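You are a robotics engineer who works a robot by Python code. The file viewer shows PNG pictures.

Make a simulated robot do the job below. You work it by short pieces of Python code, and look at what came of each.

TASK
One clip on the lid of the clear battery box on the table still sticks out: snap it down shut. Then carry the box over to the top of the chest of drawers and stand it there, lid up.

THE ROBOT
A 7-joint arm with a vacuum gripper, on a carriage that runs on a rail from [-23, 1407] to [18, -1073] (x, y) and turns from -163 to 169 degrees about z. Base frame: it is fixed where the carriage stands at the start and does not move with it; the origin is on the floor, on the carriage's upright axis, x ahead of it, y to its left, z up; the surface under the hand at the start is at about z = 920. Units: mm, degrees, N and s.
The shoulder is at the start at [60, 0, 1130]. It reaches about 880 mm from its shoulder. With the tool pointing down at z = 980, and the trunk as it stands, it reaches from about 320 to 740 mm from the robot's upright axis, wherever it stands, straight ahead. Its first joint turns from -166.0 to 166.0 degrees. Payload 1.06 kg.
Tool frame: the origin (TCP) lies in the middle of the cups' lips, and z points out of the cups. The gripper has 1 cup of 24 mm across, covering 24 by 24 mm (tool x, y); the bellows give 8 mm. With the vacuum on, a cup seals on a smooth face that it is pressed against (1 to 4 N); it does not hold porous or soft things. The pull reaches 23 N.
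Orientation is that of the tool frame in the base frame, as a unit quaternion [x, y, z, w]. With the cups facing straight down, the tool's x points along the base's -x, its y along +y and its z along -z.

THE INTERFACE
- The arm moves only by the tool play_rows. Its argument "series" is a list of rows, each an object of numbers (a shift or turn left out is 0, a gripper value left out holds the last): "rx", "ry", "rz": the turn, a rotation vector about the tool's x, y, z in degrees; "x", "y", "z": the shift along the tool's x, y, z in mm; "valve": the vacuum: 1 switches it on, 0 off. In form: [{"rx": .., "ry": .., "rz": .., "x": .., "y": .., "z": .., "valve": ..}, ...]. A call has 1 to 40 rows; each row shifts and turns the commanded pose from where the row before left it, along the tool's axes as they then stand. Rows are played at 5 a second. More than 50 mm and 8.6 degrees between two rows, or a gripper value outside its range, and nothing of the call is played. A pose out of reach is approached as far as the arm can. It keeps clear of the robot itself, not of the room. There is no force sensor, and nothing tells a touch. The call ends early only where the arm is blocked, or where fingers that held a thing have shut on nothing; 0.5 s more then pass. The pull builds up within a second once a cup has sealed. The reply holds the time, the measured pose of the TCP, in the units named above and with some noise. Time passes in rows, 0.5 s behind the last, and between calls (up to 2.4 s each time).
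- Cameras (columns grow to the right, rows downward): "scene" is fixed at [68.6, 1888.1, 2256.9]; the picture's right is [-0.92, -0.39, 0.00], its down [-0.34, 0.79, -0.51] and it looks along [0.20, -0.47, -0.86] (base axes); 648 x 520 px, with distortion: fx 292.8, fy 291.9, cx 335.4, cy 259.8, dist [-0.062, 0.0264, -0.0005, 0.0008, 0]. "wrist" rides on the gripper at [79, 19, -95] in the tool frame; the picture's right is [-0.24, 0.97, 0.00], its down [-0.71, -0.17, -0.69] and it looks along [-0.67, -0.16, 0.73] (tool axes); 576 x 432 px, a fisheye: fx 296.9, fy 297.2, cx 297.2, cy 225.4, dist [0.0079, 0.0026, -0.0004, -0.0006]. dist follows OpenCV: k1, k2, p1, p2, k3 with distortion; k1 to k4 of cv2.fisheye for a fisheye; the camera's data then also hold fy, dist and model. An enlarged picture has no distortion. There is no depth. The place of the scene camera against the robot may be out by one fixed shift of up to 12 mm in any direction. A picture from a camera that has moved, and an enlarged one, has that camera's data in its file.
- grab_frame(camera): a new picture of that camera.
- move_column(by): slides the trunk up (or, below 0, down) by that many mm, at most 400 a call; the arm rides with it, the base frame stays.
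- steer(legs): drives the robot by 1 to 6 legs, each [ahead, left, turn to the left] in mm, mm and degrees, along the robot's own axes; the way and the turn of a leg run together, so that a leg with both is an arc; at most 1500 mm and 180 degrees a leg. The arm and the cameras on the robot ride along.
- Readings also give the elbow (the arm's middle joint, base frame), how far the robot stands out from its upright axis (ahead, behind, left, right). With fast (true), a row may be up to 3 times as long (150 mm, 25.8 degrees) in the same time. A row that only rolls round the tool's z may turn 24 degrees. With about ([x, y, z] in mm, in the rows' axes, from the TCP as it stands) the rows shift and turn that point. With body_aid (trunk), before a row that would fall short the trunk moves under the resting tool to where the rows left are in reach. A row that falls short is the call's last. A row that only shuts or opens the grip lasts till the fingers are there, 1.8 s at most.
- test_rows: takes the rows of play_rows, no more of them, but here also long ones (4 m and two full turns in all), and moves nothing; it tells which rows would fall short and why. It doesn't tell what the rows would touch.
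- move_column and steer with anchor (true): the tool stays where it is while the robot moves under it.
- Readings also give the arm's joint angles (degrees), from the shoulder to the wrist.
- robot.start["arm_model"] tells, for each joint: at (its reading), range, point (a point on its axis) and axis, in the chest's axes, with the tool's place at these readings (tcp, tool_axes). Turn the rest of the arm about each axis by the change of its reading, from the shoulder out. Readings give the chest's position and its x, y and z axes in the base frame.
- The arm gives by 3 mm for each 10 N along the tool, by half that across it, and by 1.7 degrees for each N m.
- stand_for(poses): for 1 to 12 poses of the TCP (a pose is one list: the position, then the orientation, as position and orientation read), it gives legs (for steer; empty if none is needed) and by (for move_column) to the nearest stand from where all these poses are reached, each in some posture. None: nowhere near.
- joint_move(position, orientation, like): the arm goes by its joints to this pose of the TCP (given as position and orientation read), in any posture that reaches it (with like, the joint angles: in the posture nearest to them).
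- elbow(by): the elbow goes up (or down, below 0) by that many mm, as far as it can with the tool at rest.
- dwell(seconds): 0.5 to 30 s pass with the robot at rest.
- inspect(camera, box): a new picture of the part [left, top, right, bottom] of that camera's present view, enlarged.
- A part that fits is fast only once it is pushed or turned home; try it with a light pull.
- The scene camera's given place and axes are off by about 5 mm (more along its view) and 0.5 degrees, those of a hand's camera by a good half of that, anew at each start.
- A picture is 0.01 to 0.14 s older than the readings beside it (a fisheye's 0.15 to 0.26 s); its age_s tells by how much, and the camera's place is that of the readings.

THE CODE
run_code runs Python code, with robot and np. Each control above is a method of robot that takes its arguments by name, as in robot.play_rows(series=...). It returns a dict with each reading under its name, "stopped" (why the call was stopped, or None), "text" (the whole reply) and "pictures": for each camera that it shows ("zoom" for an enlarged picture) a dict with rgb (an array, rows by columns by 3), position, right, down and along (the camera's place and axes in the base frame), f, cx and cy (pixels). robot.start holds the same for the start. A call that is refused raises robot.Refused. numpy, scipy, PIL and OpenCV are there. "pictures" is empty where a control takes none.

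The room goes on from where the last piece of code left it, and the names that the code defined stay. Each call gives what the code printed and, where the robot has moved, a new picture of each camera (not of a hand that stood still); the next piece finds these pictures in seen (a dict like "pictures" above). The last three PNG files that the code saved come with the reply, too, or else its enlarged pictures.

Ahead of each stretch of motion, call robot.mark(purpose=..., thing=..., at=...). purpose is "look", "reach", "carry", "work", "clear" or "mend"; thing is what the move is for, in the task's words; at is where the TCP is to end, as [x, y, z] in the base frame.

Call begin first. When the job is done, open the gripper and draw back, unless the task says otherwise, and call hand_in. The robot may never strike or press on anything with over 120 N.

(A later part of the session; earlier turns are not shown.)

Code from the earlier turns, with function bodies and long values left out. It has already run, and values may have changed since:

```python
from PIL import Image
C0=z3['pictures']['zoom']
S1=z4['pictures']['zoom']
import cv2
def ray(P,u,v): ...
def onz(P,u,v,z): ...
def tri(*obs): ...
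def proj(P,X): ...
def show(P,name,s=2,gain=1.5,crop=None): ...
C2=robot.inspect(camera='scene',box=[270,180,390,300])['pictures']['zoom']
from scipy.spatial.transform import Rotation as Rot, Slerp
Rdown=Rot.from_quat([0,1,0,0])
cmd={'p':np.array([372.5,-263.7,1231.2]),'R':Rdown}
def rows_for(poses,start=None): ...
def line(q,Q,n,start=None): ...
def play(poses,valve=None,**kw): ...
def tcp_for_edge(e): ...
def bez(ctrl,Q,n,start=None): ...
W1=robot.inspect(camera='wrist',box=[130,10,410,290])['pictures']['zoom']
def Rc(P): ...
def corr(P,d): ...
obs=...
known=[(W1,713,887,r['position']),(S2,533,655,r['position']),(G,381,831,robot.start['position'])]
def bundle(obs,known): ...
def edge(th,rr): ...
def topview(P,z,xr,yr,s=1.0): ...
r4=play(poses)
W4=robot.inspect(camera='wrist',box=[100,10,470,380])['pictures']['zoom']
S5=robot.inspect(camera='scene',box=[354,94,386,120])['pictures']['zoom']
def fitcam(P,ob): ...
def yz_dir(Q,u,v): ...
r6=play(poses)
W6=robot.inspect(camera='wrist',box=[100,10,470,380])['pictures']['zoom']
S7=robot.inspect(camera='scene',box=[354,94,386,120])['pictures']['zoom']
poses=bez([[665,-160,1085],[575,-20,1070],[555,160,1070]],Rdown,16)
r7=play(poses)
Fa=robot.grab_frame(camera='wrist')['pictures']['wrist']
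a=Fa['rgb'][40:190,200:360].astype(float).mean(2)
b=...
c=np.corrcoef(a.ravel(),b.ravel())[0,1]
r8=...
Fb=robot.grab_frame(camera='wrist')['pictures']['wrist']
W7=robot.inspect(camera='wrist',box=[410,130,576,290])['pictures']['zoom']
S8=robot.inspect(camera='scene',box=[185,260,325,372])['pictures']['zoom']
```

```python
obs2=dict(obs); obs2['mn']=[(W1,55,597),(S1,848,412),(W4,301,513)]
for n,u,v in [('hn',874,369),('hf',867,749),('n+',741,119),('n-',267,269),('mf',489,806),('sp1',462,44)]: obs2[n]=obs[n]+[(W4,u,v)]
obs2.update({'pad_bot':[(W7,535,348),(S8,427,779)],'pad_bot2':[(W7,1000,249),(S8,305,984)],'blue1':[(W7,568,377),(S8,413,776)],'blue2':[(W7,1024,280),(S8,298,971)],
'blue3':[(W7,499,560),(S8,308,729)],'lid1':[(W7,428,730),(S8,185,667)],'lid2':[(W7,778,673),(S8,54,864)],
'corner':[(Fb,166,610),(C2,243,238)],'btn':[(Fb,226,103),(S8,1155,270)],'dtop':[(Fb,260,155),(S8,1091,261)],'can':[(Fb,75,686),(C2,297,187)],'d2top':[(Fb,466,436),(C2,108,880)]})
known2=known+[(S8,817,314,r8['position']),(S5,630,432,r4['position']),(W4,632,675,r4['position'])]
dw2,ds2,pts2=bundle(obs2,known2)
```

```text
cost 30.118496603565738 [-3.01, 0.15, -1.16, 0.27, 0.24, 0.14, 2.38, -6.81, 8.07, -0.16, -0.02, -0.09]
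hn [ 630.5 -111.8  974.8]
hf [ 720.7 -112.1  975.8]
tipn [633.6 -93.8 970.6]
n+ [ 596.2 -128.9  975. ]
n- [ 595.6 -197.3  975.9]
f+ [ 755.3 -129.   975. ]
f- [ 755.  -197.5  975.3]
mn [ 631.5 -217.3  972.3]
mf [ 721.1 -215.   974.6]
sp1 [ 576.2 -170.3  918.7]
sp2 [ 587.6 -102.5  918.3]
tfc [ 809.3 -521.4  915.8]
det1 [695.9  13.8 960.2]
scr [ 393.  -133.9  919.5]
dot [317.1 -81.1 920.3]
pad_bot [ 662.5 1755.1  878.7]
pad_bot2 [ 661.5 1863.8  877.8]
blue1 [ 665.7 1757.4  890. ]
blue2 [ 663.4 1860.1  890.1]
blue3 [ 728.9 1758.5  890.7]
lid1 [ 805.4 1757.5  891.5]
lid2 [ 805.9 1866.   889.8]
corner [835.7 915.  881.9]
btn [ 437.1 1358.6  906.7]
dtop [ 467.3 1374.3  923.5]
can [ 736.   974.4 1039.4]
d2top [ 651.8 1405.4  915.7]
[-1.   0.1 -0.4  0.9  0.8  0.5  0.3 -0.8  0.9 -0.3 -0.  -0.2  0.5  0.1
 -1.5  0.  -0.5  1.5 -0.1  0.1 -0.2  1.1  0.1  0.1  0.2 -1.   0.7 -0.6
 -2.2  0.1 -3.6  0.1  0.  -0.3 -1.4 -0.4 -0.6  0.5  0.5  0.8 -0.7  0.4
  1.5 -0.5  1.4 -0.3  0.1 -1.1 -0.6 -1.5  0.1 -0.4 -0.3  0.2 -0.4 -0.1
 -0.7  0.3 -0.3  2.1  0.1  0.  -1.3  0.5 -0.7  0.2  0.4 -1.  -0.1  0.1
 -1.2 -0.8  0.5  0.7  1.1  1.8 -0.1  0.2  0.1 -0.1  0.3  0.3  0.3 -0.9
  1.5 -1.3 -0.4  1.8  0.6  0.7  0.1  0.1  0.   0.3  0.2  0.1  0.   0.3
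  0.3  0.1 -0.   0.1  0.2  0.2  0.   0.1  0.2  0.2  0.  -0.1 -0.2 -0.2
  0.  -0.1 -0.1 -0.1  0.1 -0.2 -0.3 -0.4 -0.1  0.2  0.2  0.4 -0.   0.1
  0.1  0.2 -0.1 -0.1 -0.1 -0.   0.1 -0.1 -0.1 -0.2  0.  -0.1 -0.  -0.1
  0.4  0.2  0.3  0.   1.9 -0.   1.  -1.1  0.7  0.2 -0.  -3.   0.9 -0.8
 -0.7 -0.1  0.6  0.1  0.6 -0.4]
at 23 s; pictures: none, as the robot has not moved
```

```python
tgt=np.array([574,1538.])
ims=[]
for P in (corr(C0,ds2),corr(Fb,dw2)):
    im=topview(P,880,(350,850),(1300,1780),1.4)
    f=lambda x,y:(int((1780-y)*1.4),int((850-x)*1.4))
    cv2.rectangle(im,f(tgt[0]+86,tgt[1]+53),f(tgt[0]-77,tgt[1]-53),(0,0,255),1); ims.append(im)
Image.fromarray(np.hstack(ims)).save('top.png')
print(np.round((Rot.from_quat(r8['orientation'])*Rdown.inv()).as_rotvec(degrees=True),2).tolist())
```

```text
[-0.11, -0.11, -0.34]
at 23 s; pictures: top.png
```

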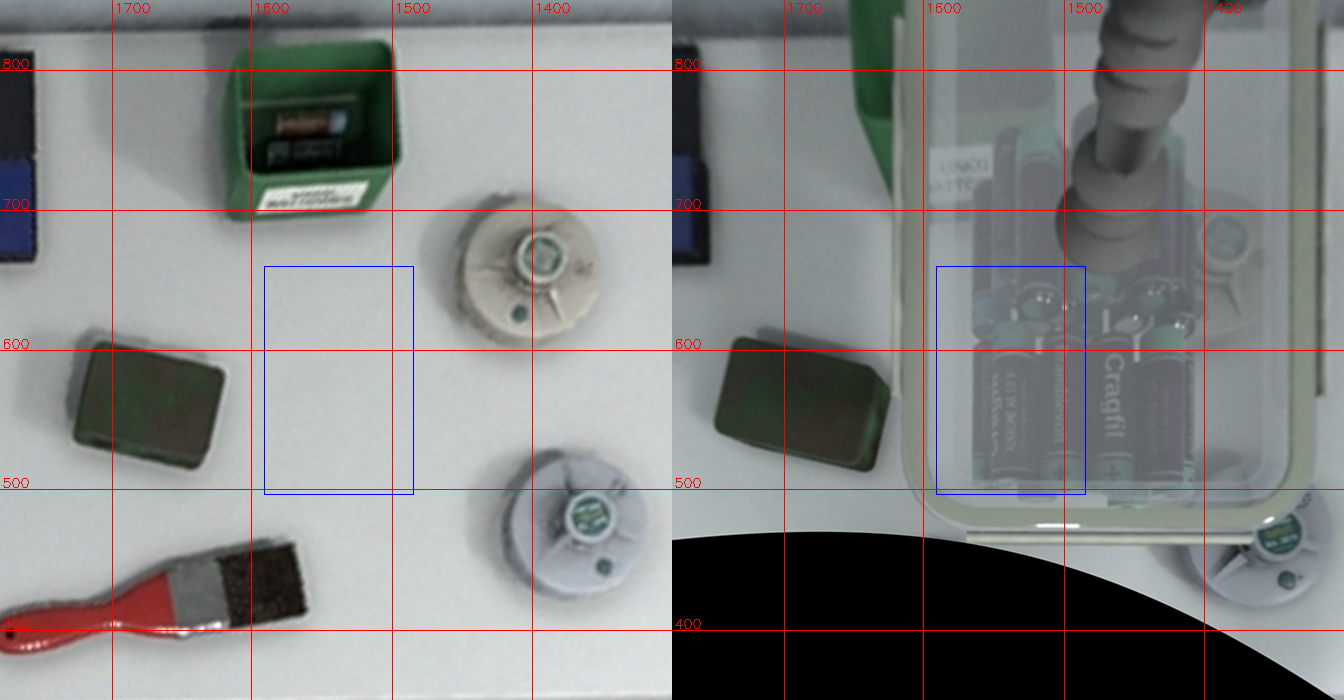

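```python
Rp=Rot.from_euler('z',-0.2,degrees=True)*Rdown
cmd['p']=np.array([533.3,1508.6,1070.3]); cmd['R']=Rp
robot.mark(purpose='carry',thing='clear battery box',at=[572,1538,934])
poses=bez([[566,1534,1050],[572,1538,1005],[572,1538,950]],Rp,11)
r9=play(poses)
Fc=robot.grab_frame(camera='wrist')['pictures']['wrist']
W8=robot.inspect(camera='wrist',box=[410,190,576,350])['pictures']['zoom']
S9=robot.inspect(camera='scene',box=[225,270,315,345])['pictures']['zoom']
show(Fc,'fc.png',2,1.8);show(W8,'w8.png',2,1.8);show(S9,'s9.png',2,1.8)
```

```text
t: 26.1
position: [572.5, 1538.3, 948.4]
orientation: [0.003, 1.0, -0.001, 0.001]
joint angles: [-9.4, 48.0, 15.4, 80.4, -14.4, 53.4, 28.6]
elbow: [303.4, 1403.1, 1323.2]
joints allow a turn about the tool's z of: [180.0, -230.0]
trunk travel left (down, up): [-537.0, 53.0]
robot x, y, heading: [-22.5, 1349.4, -0.3]
stands out: [650.0, 223.0, 268.0, 2636.0]
chest position: [-22.2, 1351.7, 1129.7]
chest axes: [[1.0, -0.0031, -0.0003], [0.0031, 1.0, -0.0001], [0.0003, 0.0001, 1.0]]
cmd [ 572. 1538.  950.] stopped None
at 26 s; pictures: scene, wrist, fc.png, w8.png, s9.png
```

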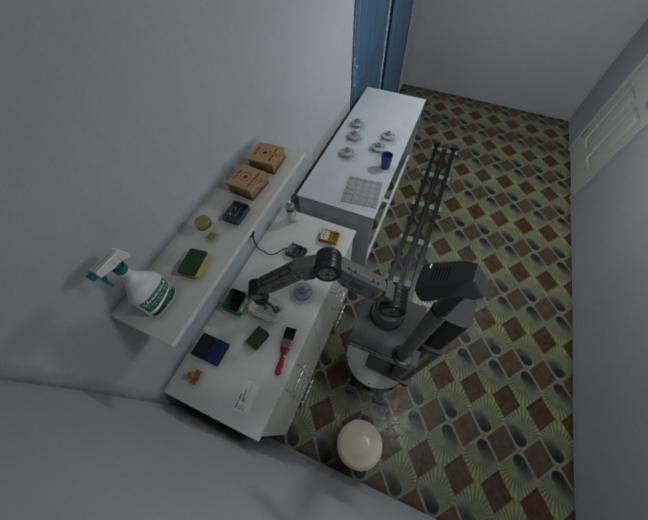

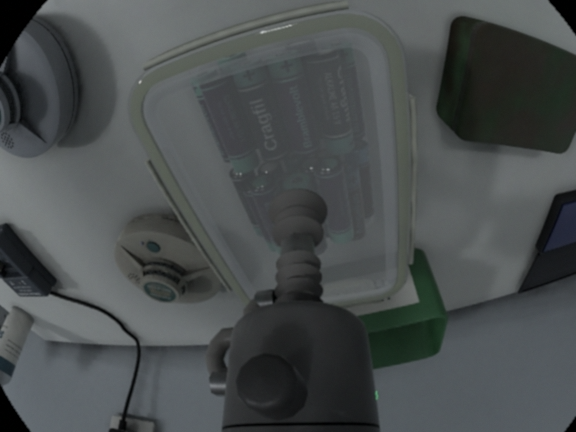

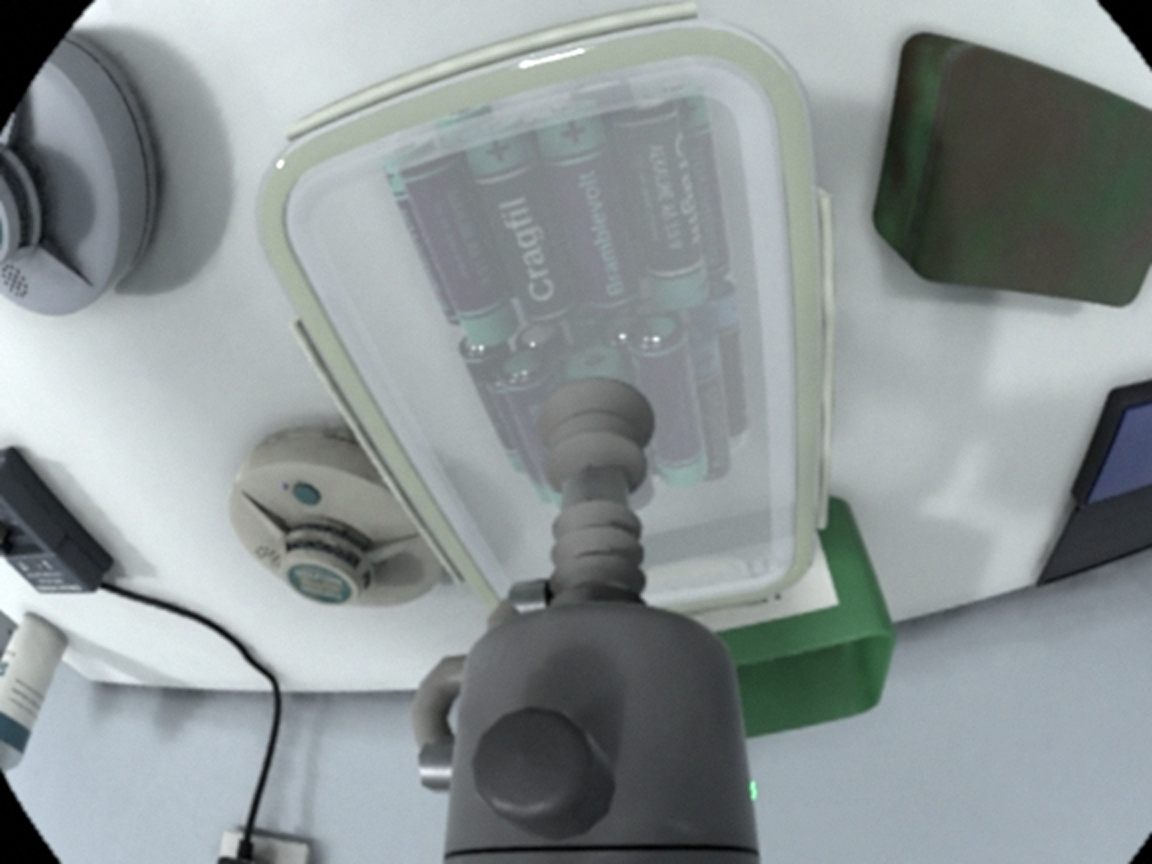

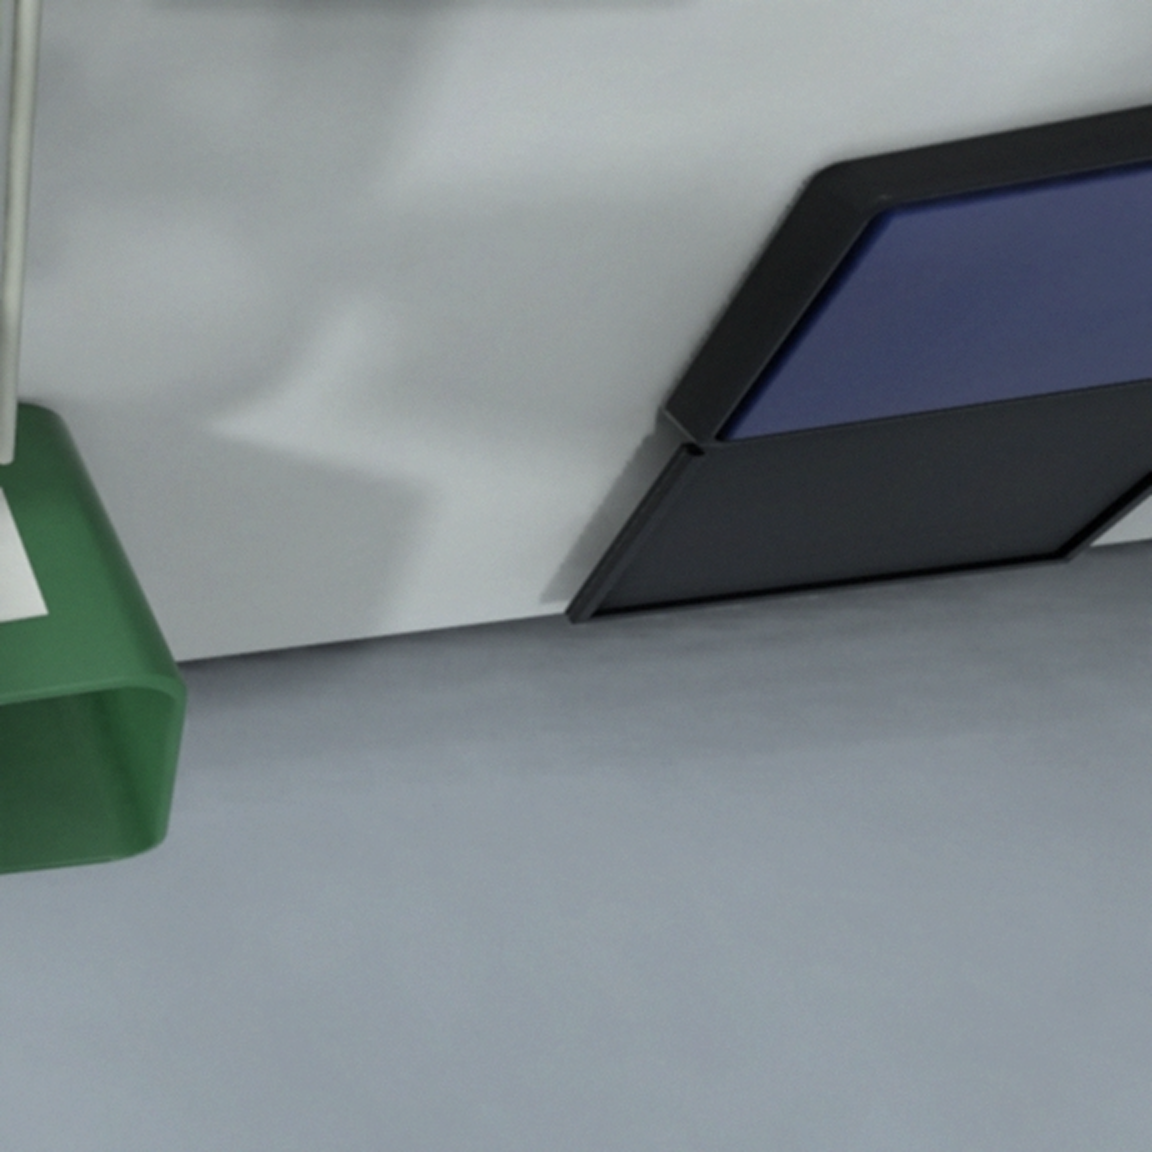

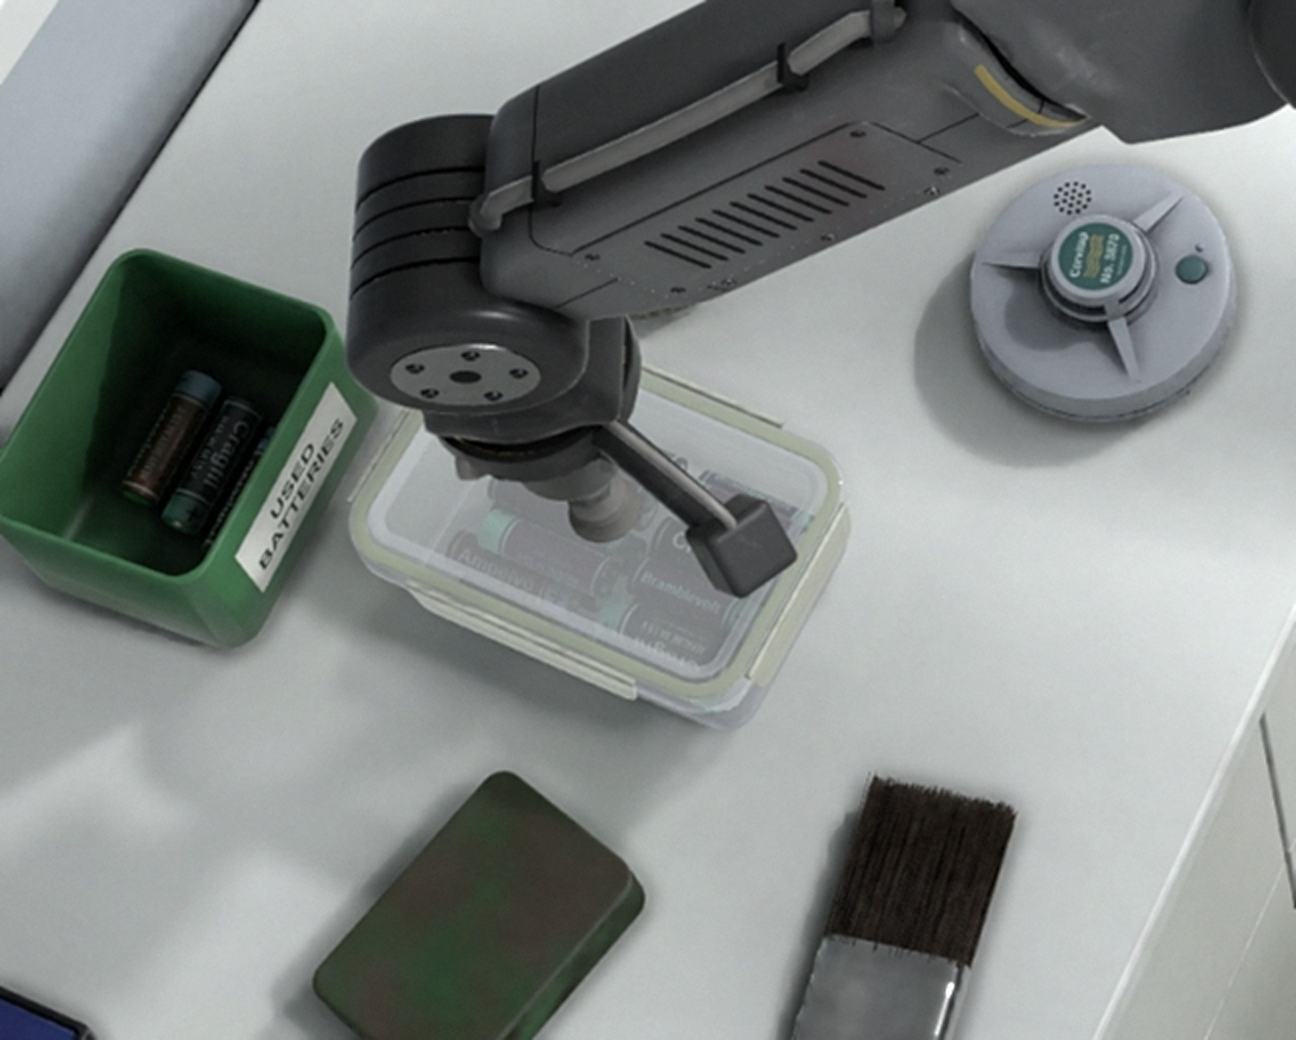

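```python
A,B=corr(W7,dw2),corr(W8,dw2)
zs=[]
for a,b in [((535,348),(822,168)),((463,548),(661,408))]:
    X,e=tri((A,a[0]/2,a[1]/2),(B,b[0]/2,b[1]/2)); print(X,e); zs.append(X[2])
print(tri((A,568/2,377/2),(B,888/2,210/2)),tri((corr(Fb,dw2),83,305),(corr(Fc,dw2),46,341)))
ztop=float(np.mean(zs)); print(ztop)
if 875<ztop<885:
    zt=ztop+58-2.5
    poses=[(np.array([572,1538,950+(zt-950)*s]),Rp) for s in (0.2,0.5,0.72,0.88,1)]
    r10=play(poses)
    W9=robot.inspect(camera='wrist',box=[100,10,470,380])['pictures']['zoom']; show(W9,'w9.png',2,1.8)
```

```text
[ 660.6 1752.6  881.7] [0.25952357652592006, 0.25952357652553615]
[ 732.7 1755.7  879.4] [0.07903388805692098, 0.07903388805729737]
(array([ 663.9, 1756. ,  892.2]), [0.40179847114840567, 0.4017984711483735]) (array([831. , 926.1, 887.1]), [0.7952026251596562, 0.7952026251598463])
880.5358675656121
t: 27.3
position: [572.4, 1538.1, 937.4]
orientation: [0.002, 1.0, 0.0, 0.003]
joint angles: [-9.5, 48.9, 15.1, 80.8, -14.6, 52.0, 28.8]
elbow: [307.2, 1407.1, 1321.7]
joints allow a turn about the tool's z of: [180.0, -230.0]
trunk travel left (down, up): [-537.0, 53.0]
robot x, y, heading: [-22.5, 1349.4, -0.3]
stands out: [649.0, 223.0, 268.0, 2636.0]
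chest position: [-22.6, 1350.2, 1128.7]
chest axes: [[1.0, -0.0031, 0.0], [0.0031, 1.0, 0.0], [0.0, 0.0, 1.0]]
cmd [ 572. 1538.  936.] stopped None
at 27 s; pictures: scene, wrist, w9.png
```

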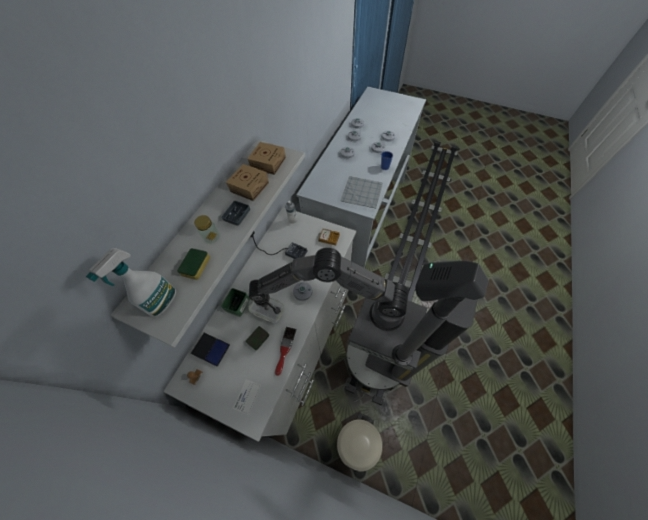

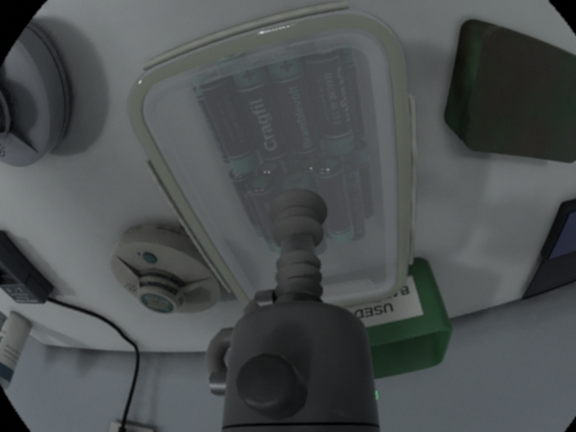

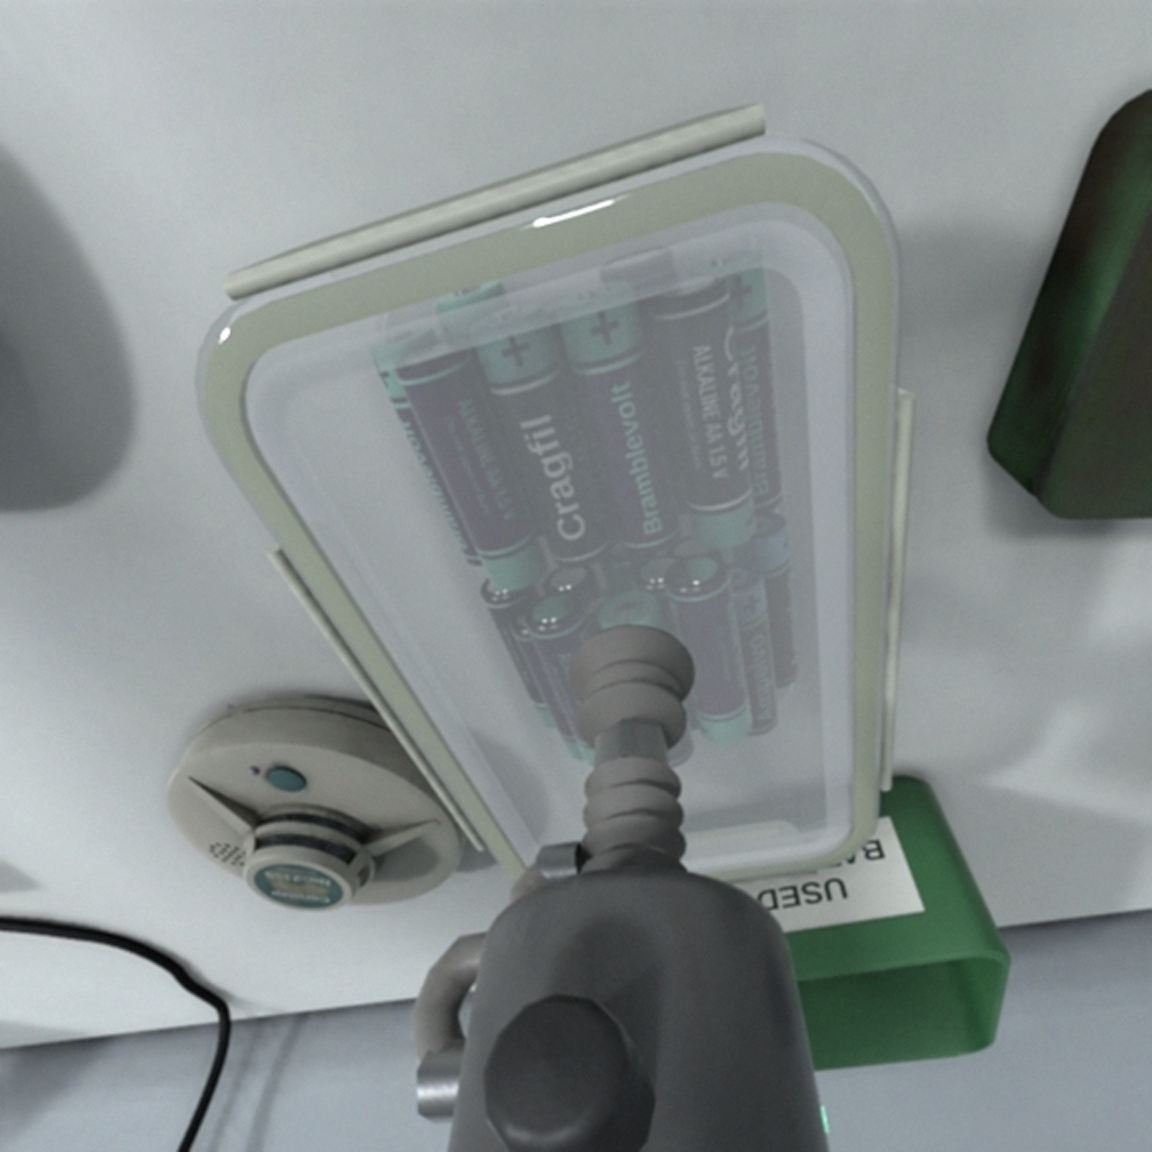

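```python
p=np.array([572,1538,934.5])
r11=play([(p,Rp)]*4,valve={1:0})
W10=robot.inspect(camera='wrist',box=[100,10,470,380])['pictures']['zoom']
robot.mark(purpose='clear',thing='clear battery box',at=[510,1490,1075])
r12=play(bez([[572,1538,985],[565,1532,1050],[510,1490,1075]],Rp,10))
W11=robot.inspect(camera='wrist',box=[270,90,450,290])['pictures']['zoom']
S10=robot.inspect(camera='scene',box=[238,288,292,332])['pictures']['zoom']
C3=robot.inspect(camera='scene',box=[160,190,380,450])['pictures']['zoom']
show(W11,'w11.png',2,1.8);show(S10,'s10.png',2,1.8);show(C3,'c3.png',2,1.6)
```

```text
t: 28.6
position: [571.4, 1537.3, 935.5]
orientation: [0.002, 1.0, -0.001, 0.002]
joint angles: [-9.6, 49.2, 15.0, 80.8, -14.6, 51.7, 28.8]
elbow: [304.8, 1408.3, 1316.0]
joints allow a turn about the tool's z of: [180.0, -230.0]
trunk travel left (down, up): [-537.0, 53.0]
robot x, y, heading: [-22.5, 1349.4, -0.3]
stands out: [649.0, 223.0, 268.0, 2636.0]
chest position: [-22.7, 1350.2, 1128.6]
chest axes: [[1.0, -0.0031, 0.0001], [0.0031, 1.0, 0.0], [-0.0001, 0.0, 1.0]]
cmd [ 572.  1538.   934.5] stopped None
t: 31.0
position: [509.3, 1491.9, 1074.5]
orientation: [0.002, 1.0, 0.0, 0.003]
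joint angles: [-3.0, 25.5, 17.6, 95.7, -8.8, 59.9, 23.5]
elbow: [212.0, 1371.6, 1413.2]
joints allow a turn about the tool's z of: [160.0, -230.0]
trunk travel left (down, up): [-537.0, 53.0]
robot x, y, heading: [-22.5, 1349.4, -0.3]
stands out: [583.0, 223.0, 268.0, 2636.0]
chest position: [-22.6, 1350.2, 1128.6]
chest axes: [[1.0, -0.003, 0.0], [0.003, 1.0, 0.0], [0.0, 0.0, 1.0]]
cmd [ 510. 1490. 1075.] stopped None
at 31 s; pictures: scene, wrist, w11.png, s10.png, c3.png
```

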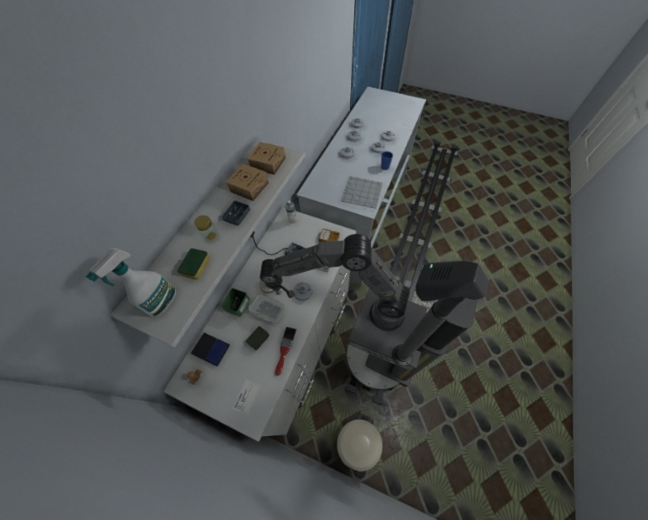

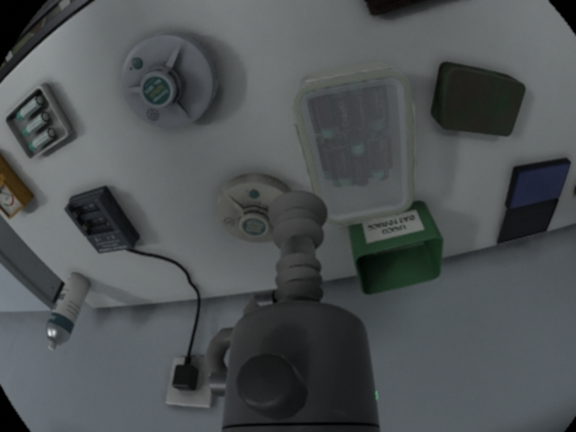

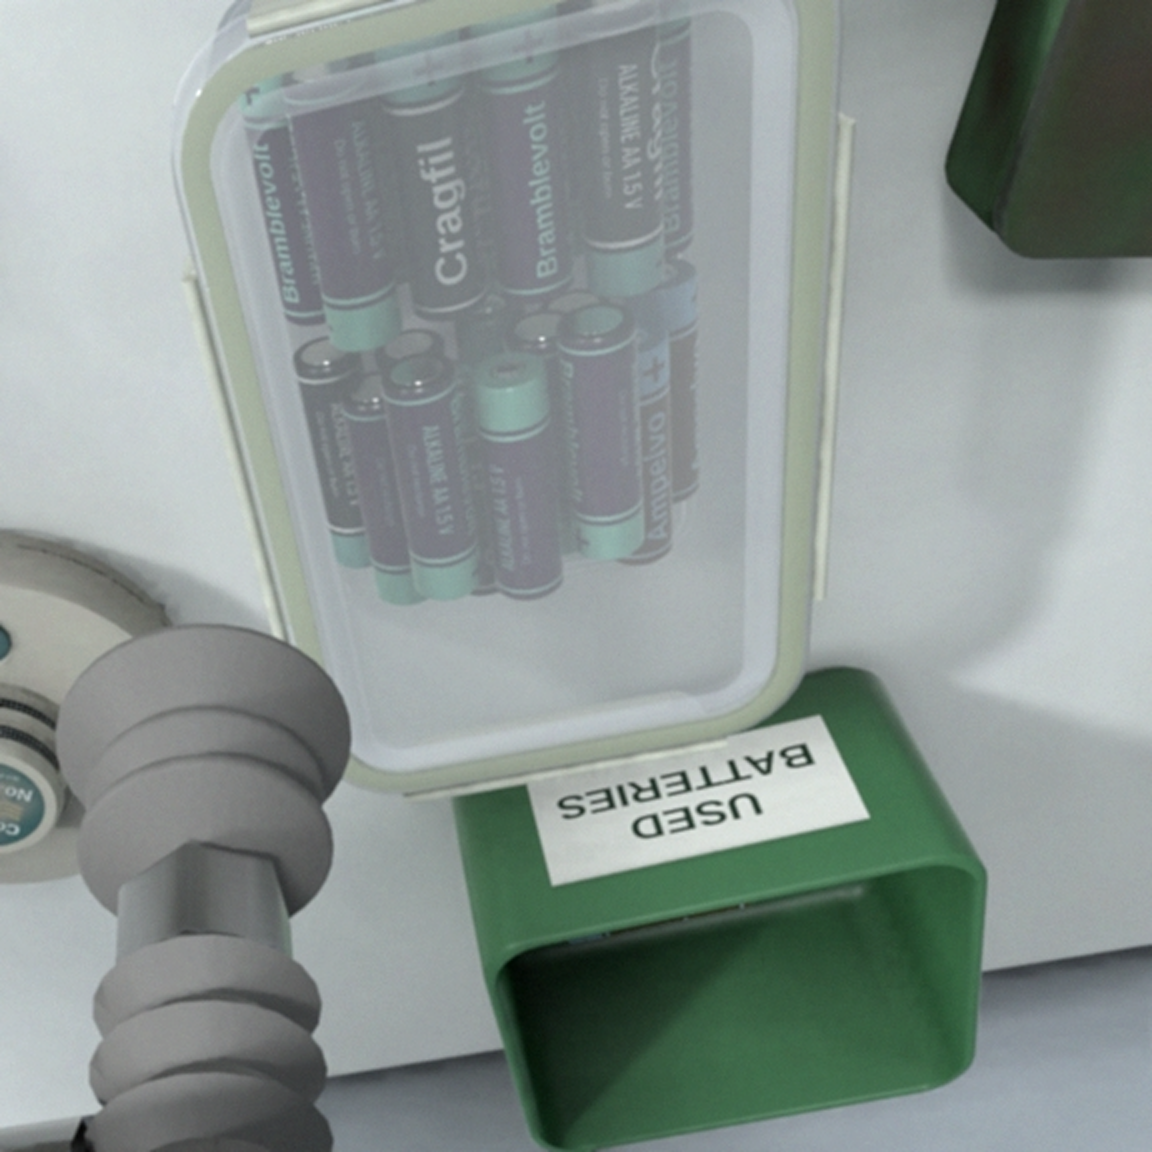

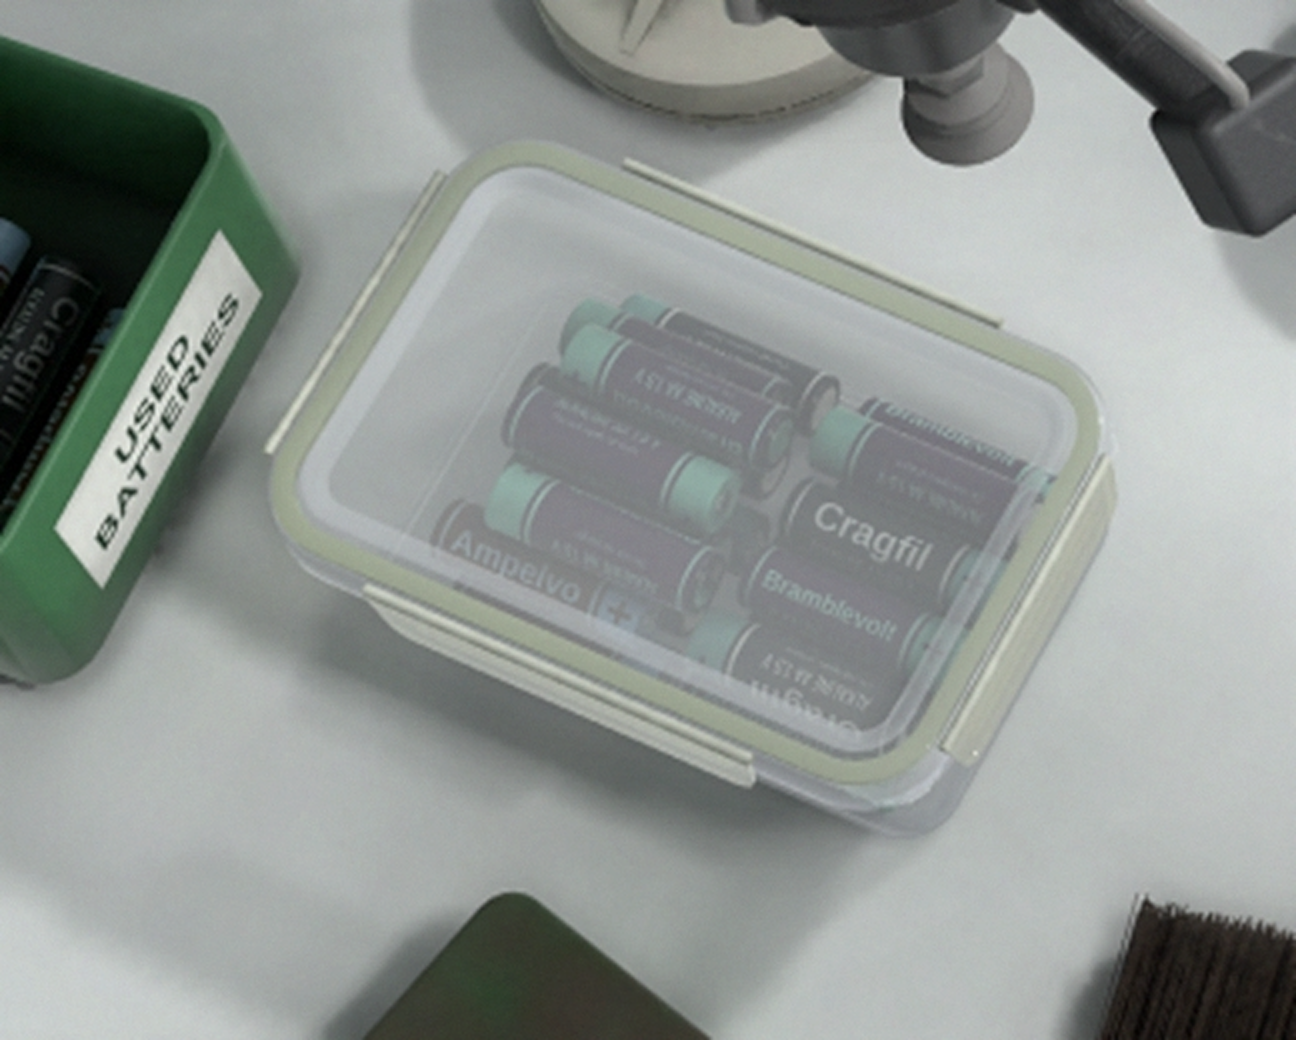

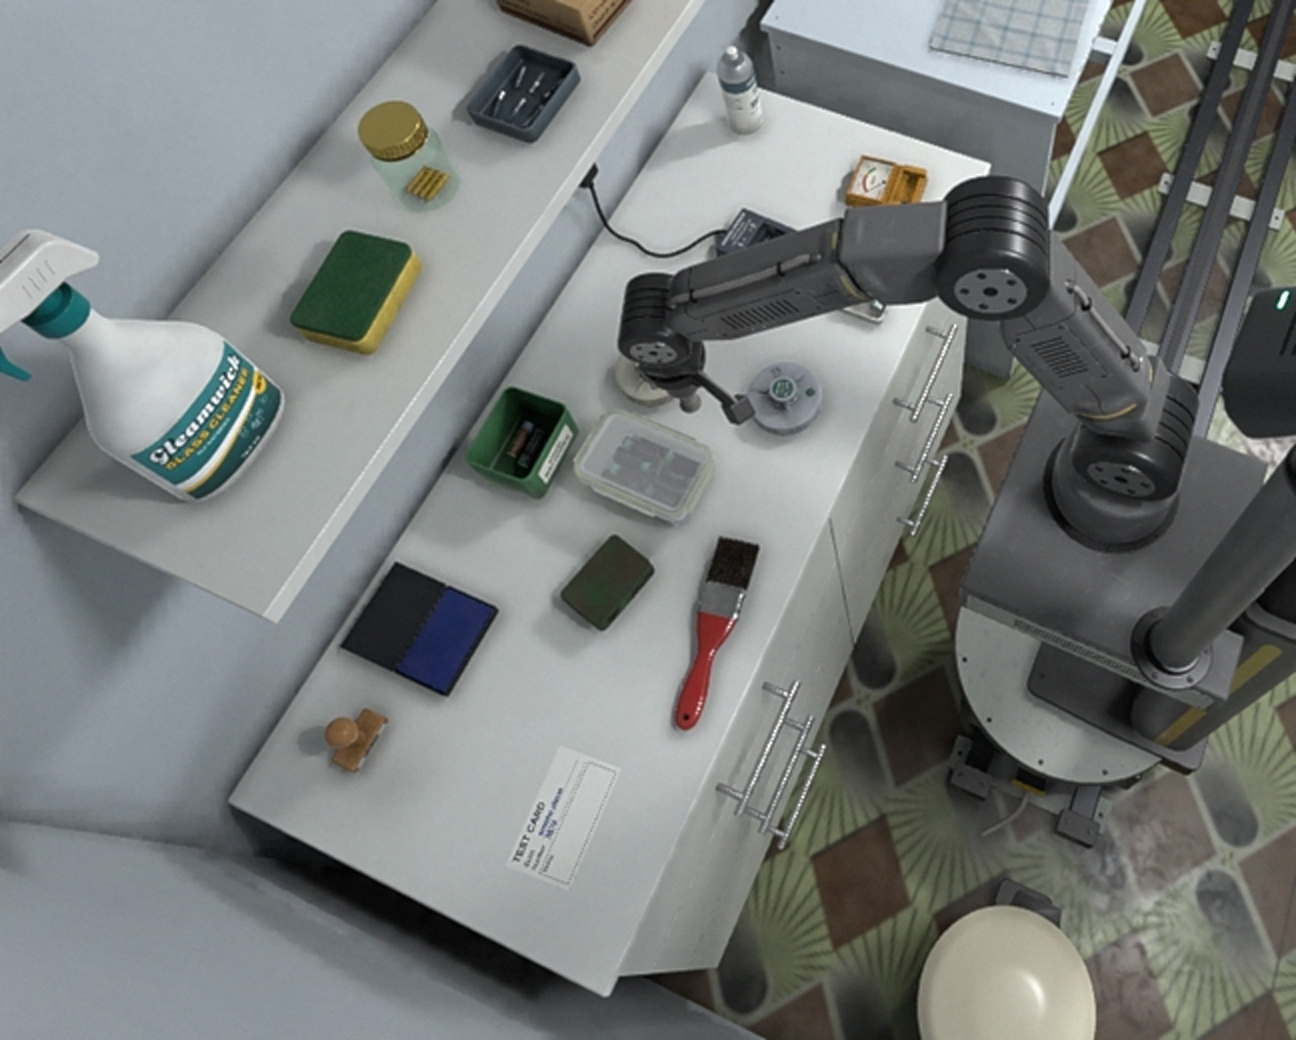

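```python
Q=corr(S10,ds2); zh=936
h1=onz(Q,367/2,591/2,zh);h2=onz(Q,751/2,757/2,zh);print(h1,h2)
ax=(h1-h2)/np.linalg.norm(h1-h2); out=np.cross([0,0,1],ax)
for th in (75,80,85,90,95):
    t=np.radians(th); d=19*(np.cos(t)*out-np.sin(t)*np.array([0,0,1]))+0.8*out
    uv=proj(Q,[h1+d,h2+d])*2; print(th,np.interp([450,570,700],uv[:,0],uv[:,1]))
im=cv2.resize(S10['rgb'],None,fx=2,fy=2,interpolation=cv2.INTER_CUBIC).astype(float).mean(2)
for u,v0 in ((450,645),(570,695),(700,752)):
    col=im[v0:v0+35,u-1:u+2].mean(1); print(u,v0+np.argmin(np.diff(col))+.5)
```

```text
[ 621.7 1587.7  936. ] [ 532.4 1587.2  936. ]
75 [679.9 732.  788.5]
80 [671.6 723.7 780.1]
85 [663.  715.  771.4]
90 [654.2 706.1 762.5]
95 [645.2 697.1 753.4]
450 656.5
570 710.5
700 768.5
at 31 s; pictures: none, as the robot has not moved
```

```python
from scipy.ndimage import map_coordinates
Sa=robot.inspect(camera='scene',box=[250,304,288,328])['pictures']['zoom']
Q=corr(Sa,ds2); g=Sa['rgb'].astype(float).mean(2); Q10=corr(S10,ds2)
def profile(a,b,outv):
    ss=np.arange(-5,13,0.25); res=[]
    for s in ss:
        P=[a+(b-a)*t+outv*s for t in np.linspace(0.25,0.75,40)]
        uv=proj(Q,P); res.append(map_coordinates(g,[uv[:,1],uv[:,0]],order=1).mean())
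    m=(a+b)/2-Q['position']; return ss,np.array(res),(m@outv)/m[2]
n1=onz(Q10,949/2,745/2,zh);n2=onz(Q10,1104/2,460/2,zh)
for name,a,b,o in (('pressed',h1,h2,out),('near',n1,n2,-ax)):
    ss,pr,k=profile(a,b,o); print(name,'shift per mm of depth',round(k,3),'expected tip at 90:',round(19*k+0.9,2)); print([(float(s),int(v)) for s,v in zip(ss,pr)])
show(Sa,'sa.png',2,1.8)
```

```text
pressed shift per mm of depth 0.223 expected tip at 90: 5.13
[(-5.0, 87), (-4.75, 87), (-4.5, 86), (-4.25, 86), (-4.0, 86), (-3.75, 86), (-3.5, 85), (-3.25, 85), (-3.0, 84), (-2.75, 83), (-2.5, 79), (-2.25, 76), (-2.0, 75), (-1.75, 76), (-1.5, 80), (-1.25, 87), (-1.0, 95), (-0.75, 102), (-0.5, 106), (-0.25, 106), (0.0, 102), (0.25, 97), (0.5, 90), (0.75, 83), (1.0, 77), (1.25, 74), (1.5, 77), (1.75, 84), (2.0, 91), (2.25, 95), (2.5, 96), (2.75, 96), (3.0, 95), (3.25, 95), (3.5, 93), (3.75, 91), (4.0, 90), (4.25, 90), (4.5, 91), (4.75, 92), (5.0, 94), (5.25, 92), (5.5, 87), (5.75, 78), (6.0, 67), (6.25, 60), (6.5, 58), (6.75, 58), (7.0, 58), (7.25, 59), (7.5, 59), (7.75, 58), (8.0, 58), (8.25, 58), (8.5, 58), (8.75, 58), (9.0, 58), (9.25, 58), (9.5, 57), (9.75, 57), (10.0, 57), (10.25, 57), (10.5, 57), (10.75, 57), (11.0, 57), (11.25, 56), (11.5, 56), (11.75, 56), (12.0, 56), (12.25, 56), (12.5, 56), (12.75, 56)]
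near shift per mm of depth 0.323 expected tip at 90: 7.03
[(-5.0, 90), (-4.75, 91), (-4.5, 91), (-4.25, 91), (-4.0, 92), (-3.75, 92), (-3.5, 91), (-3.25, 89), (-3.0, 87), (-2.75, 87), (-2.5, 90), (-2.25, 94), (-2.0, 95), (-1.75, 91), (-1.5, 87), (-1.25, 87), (-1.0, 91), (-0.75, 99), (-0.5, 105), (-0.25, 110), (0.0, 112), (0.25, 110), (0.5, 107), (0.75, 103), (1.0, 99), (1.25, 97), (1.5, 96), (1.75, 97), (2.0, 97), (2.25, 97), (2.5, 97), (2.75, 96), (3.0, 95), (3.25, 95), (3.5, 96), (3.75, 96), (4.0, 96), (4.25, 96), (4.5, 95), (4.75, 94), (5.0, 94), (5.25, 94), (5.5, 95), (5.75, 95), (6.0, 96), (6.25, 96), (6.5, 96), (6.75, 95), (7.0, 93), (7.25, 91), (7.5, 90), (7.75, 90), (8.0, 94), (8.25, 99), (8.5, 103), (8.75, 105), (9.0, 106), (9.25, 106), (9.5, 106), (9.75, 106), (10.0, 106), (10.25, 107), (10.5, 107), (10.75, 107), (11.0, 107), (11.25, 107), (11.5, 107), (11.75, 107), (12.0, 107), (12.25, 107), (12.5, 107), (12.75, 107)]
at 31 s; pictures: sa.png
```

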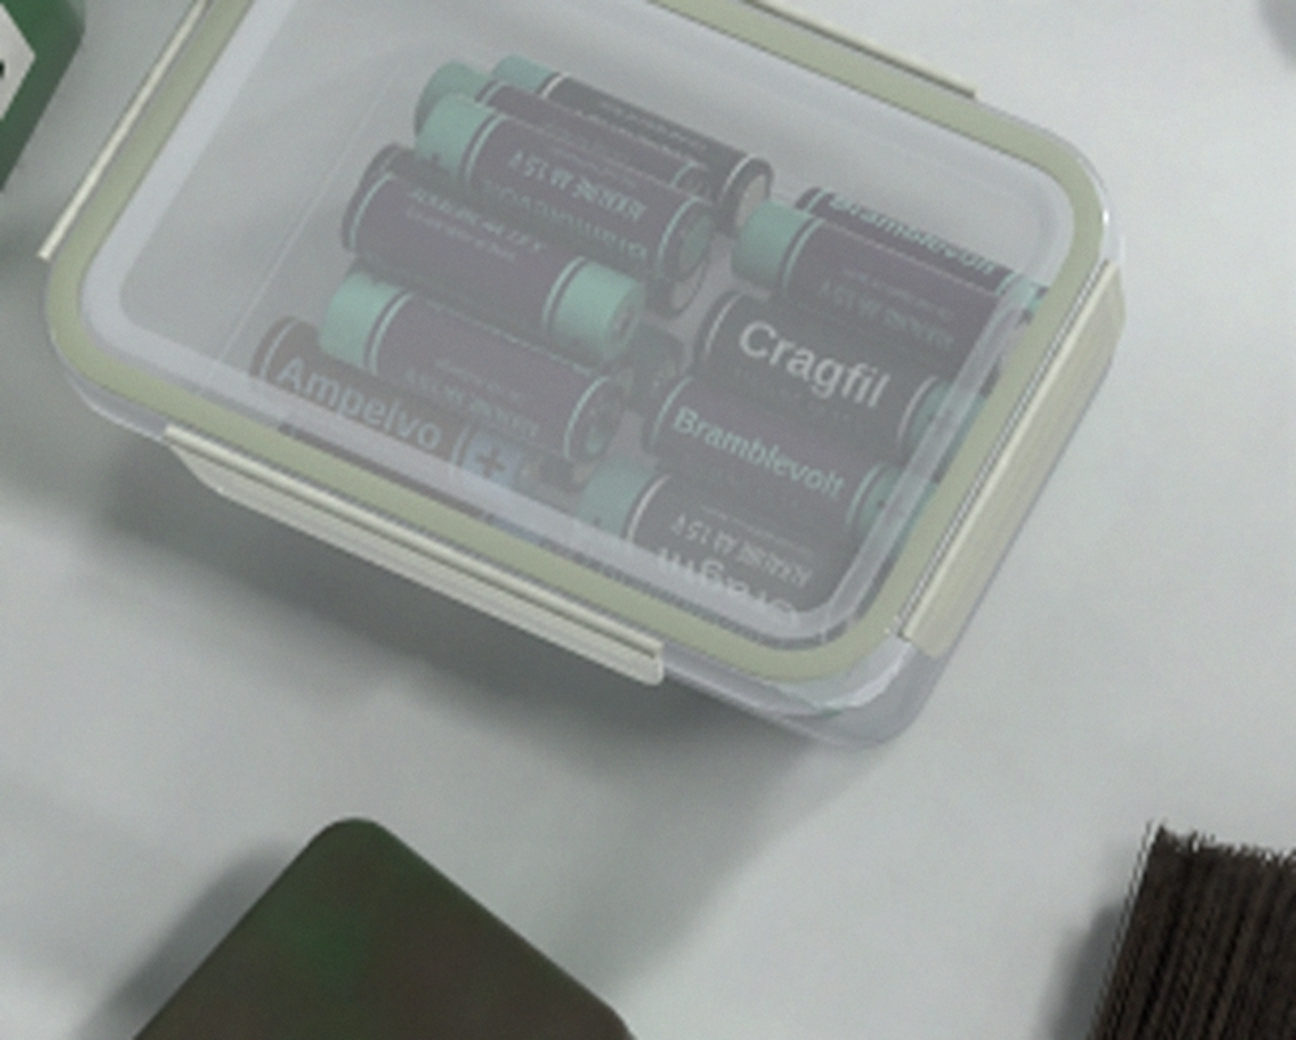

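Request:
hand_in()

```text
Handed in.
```

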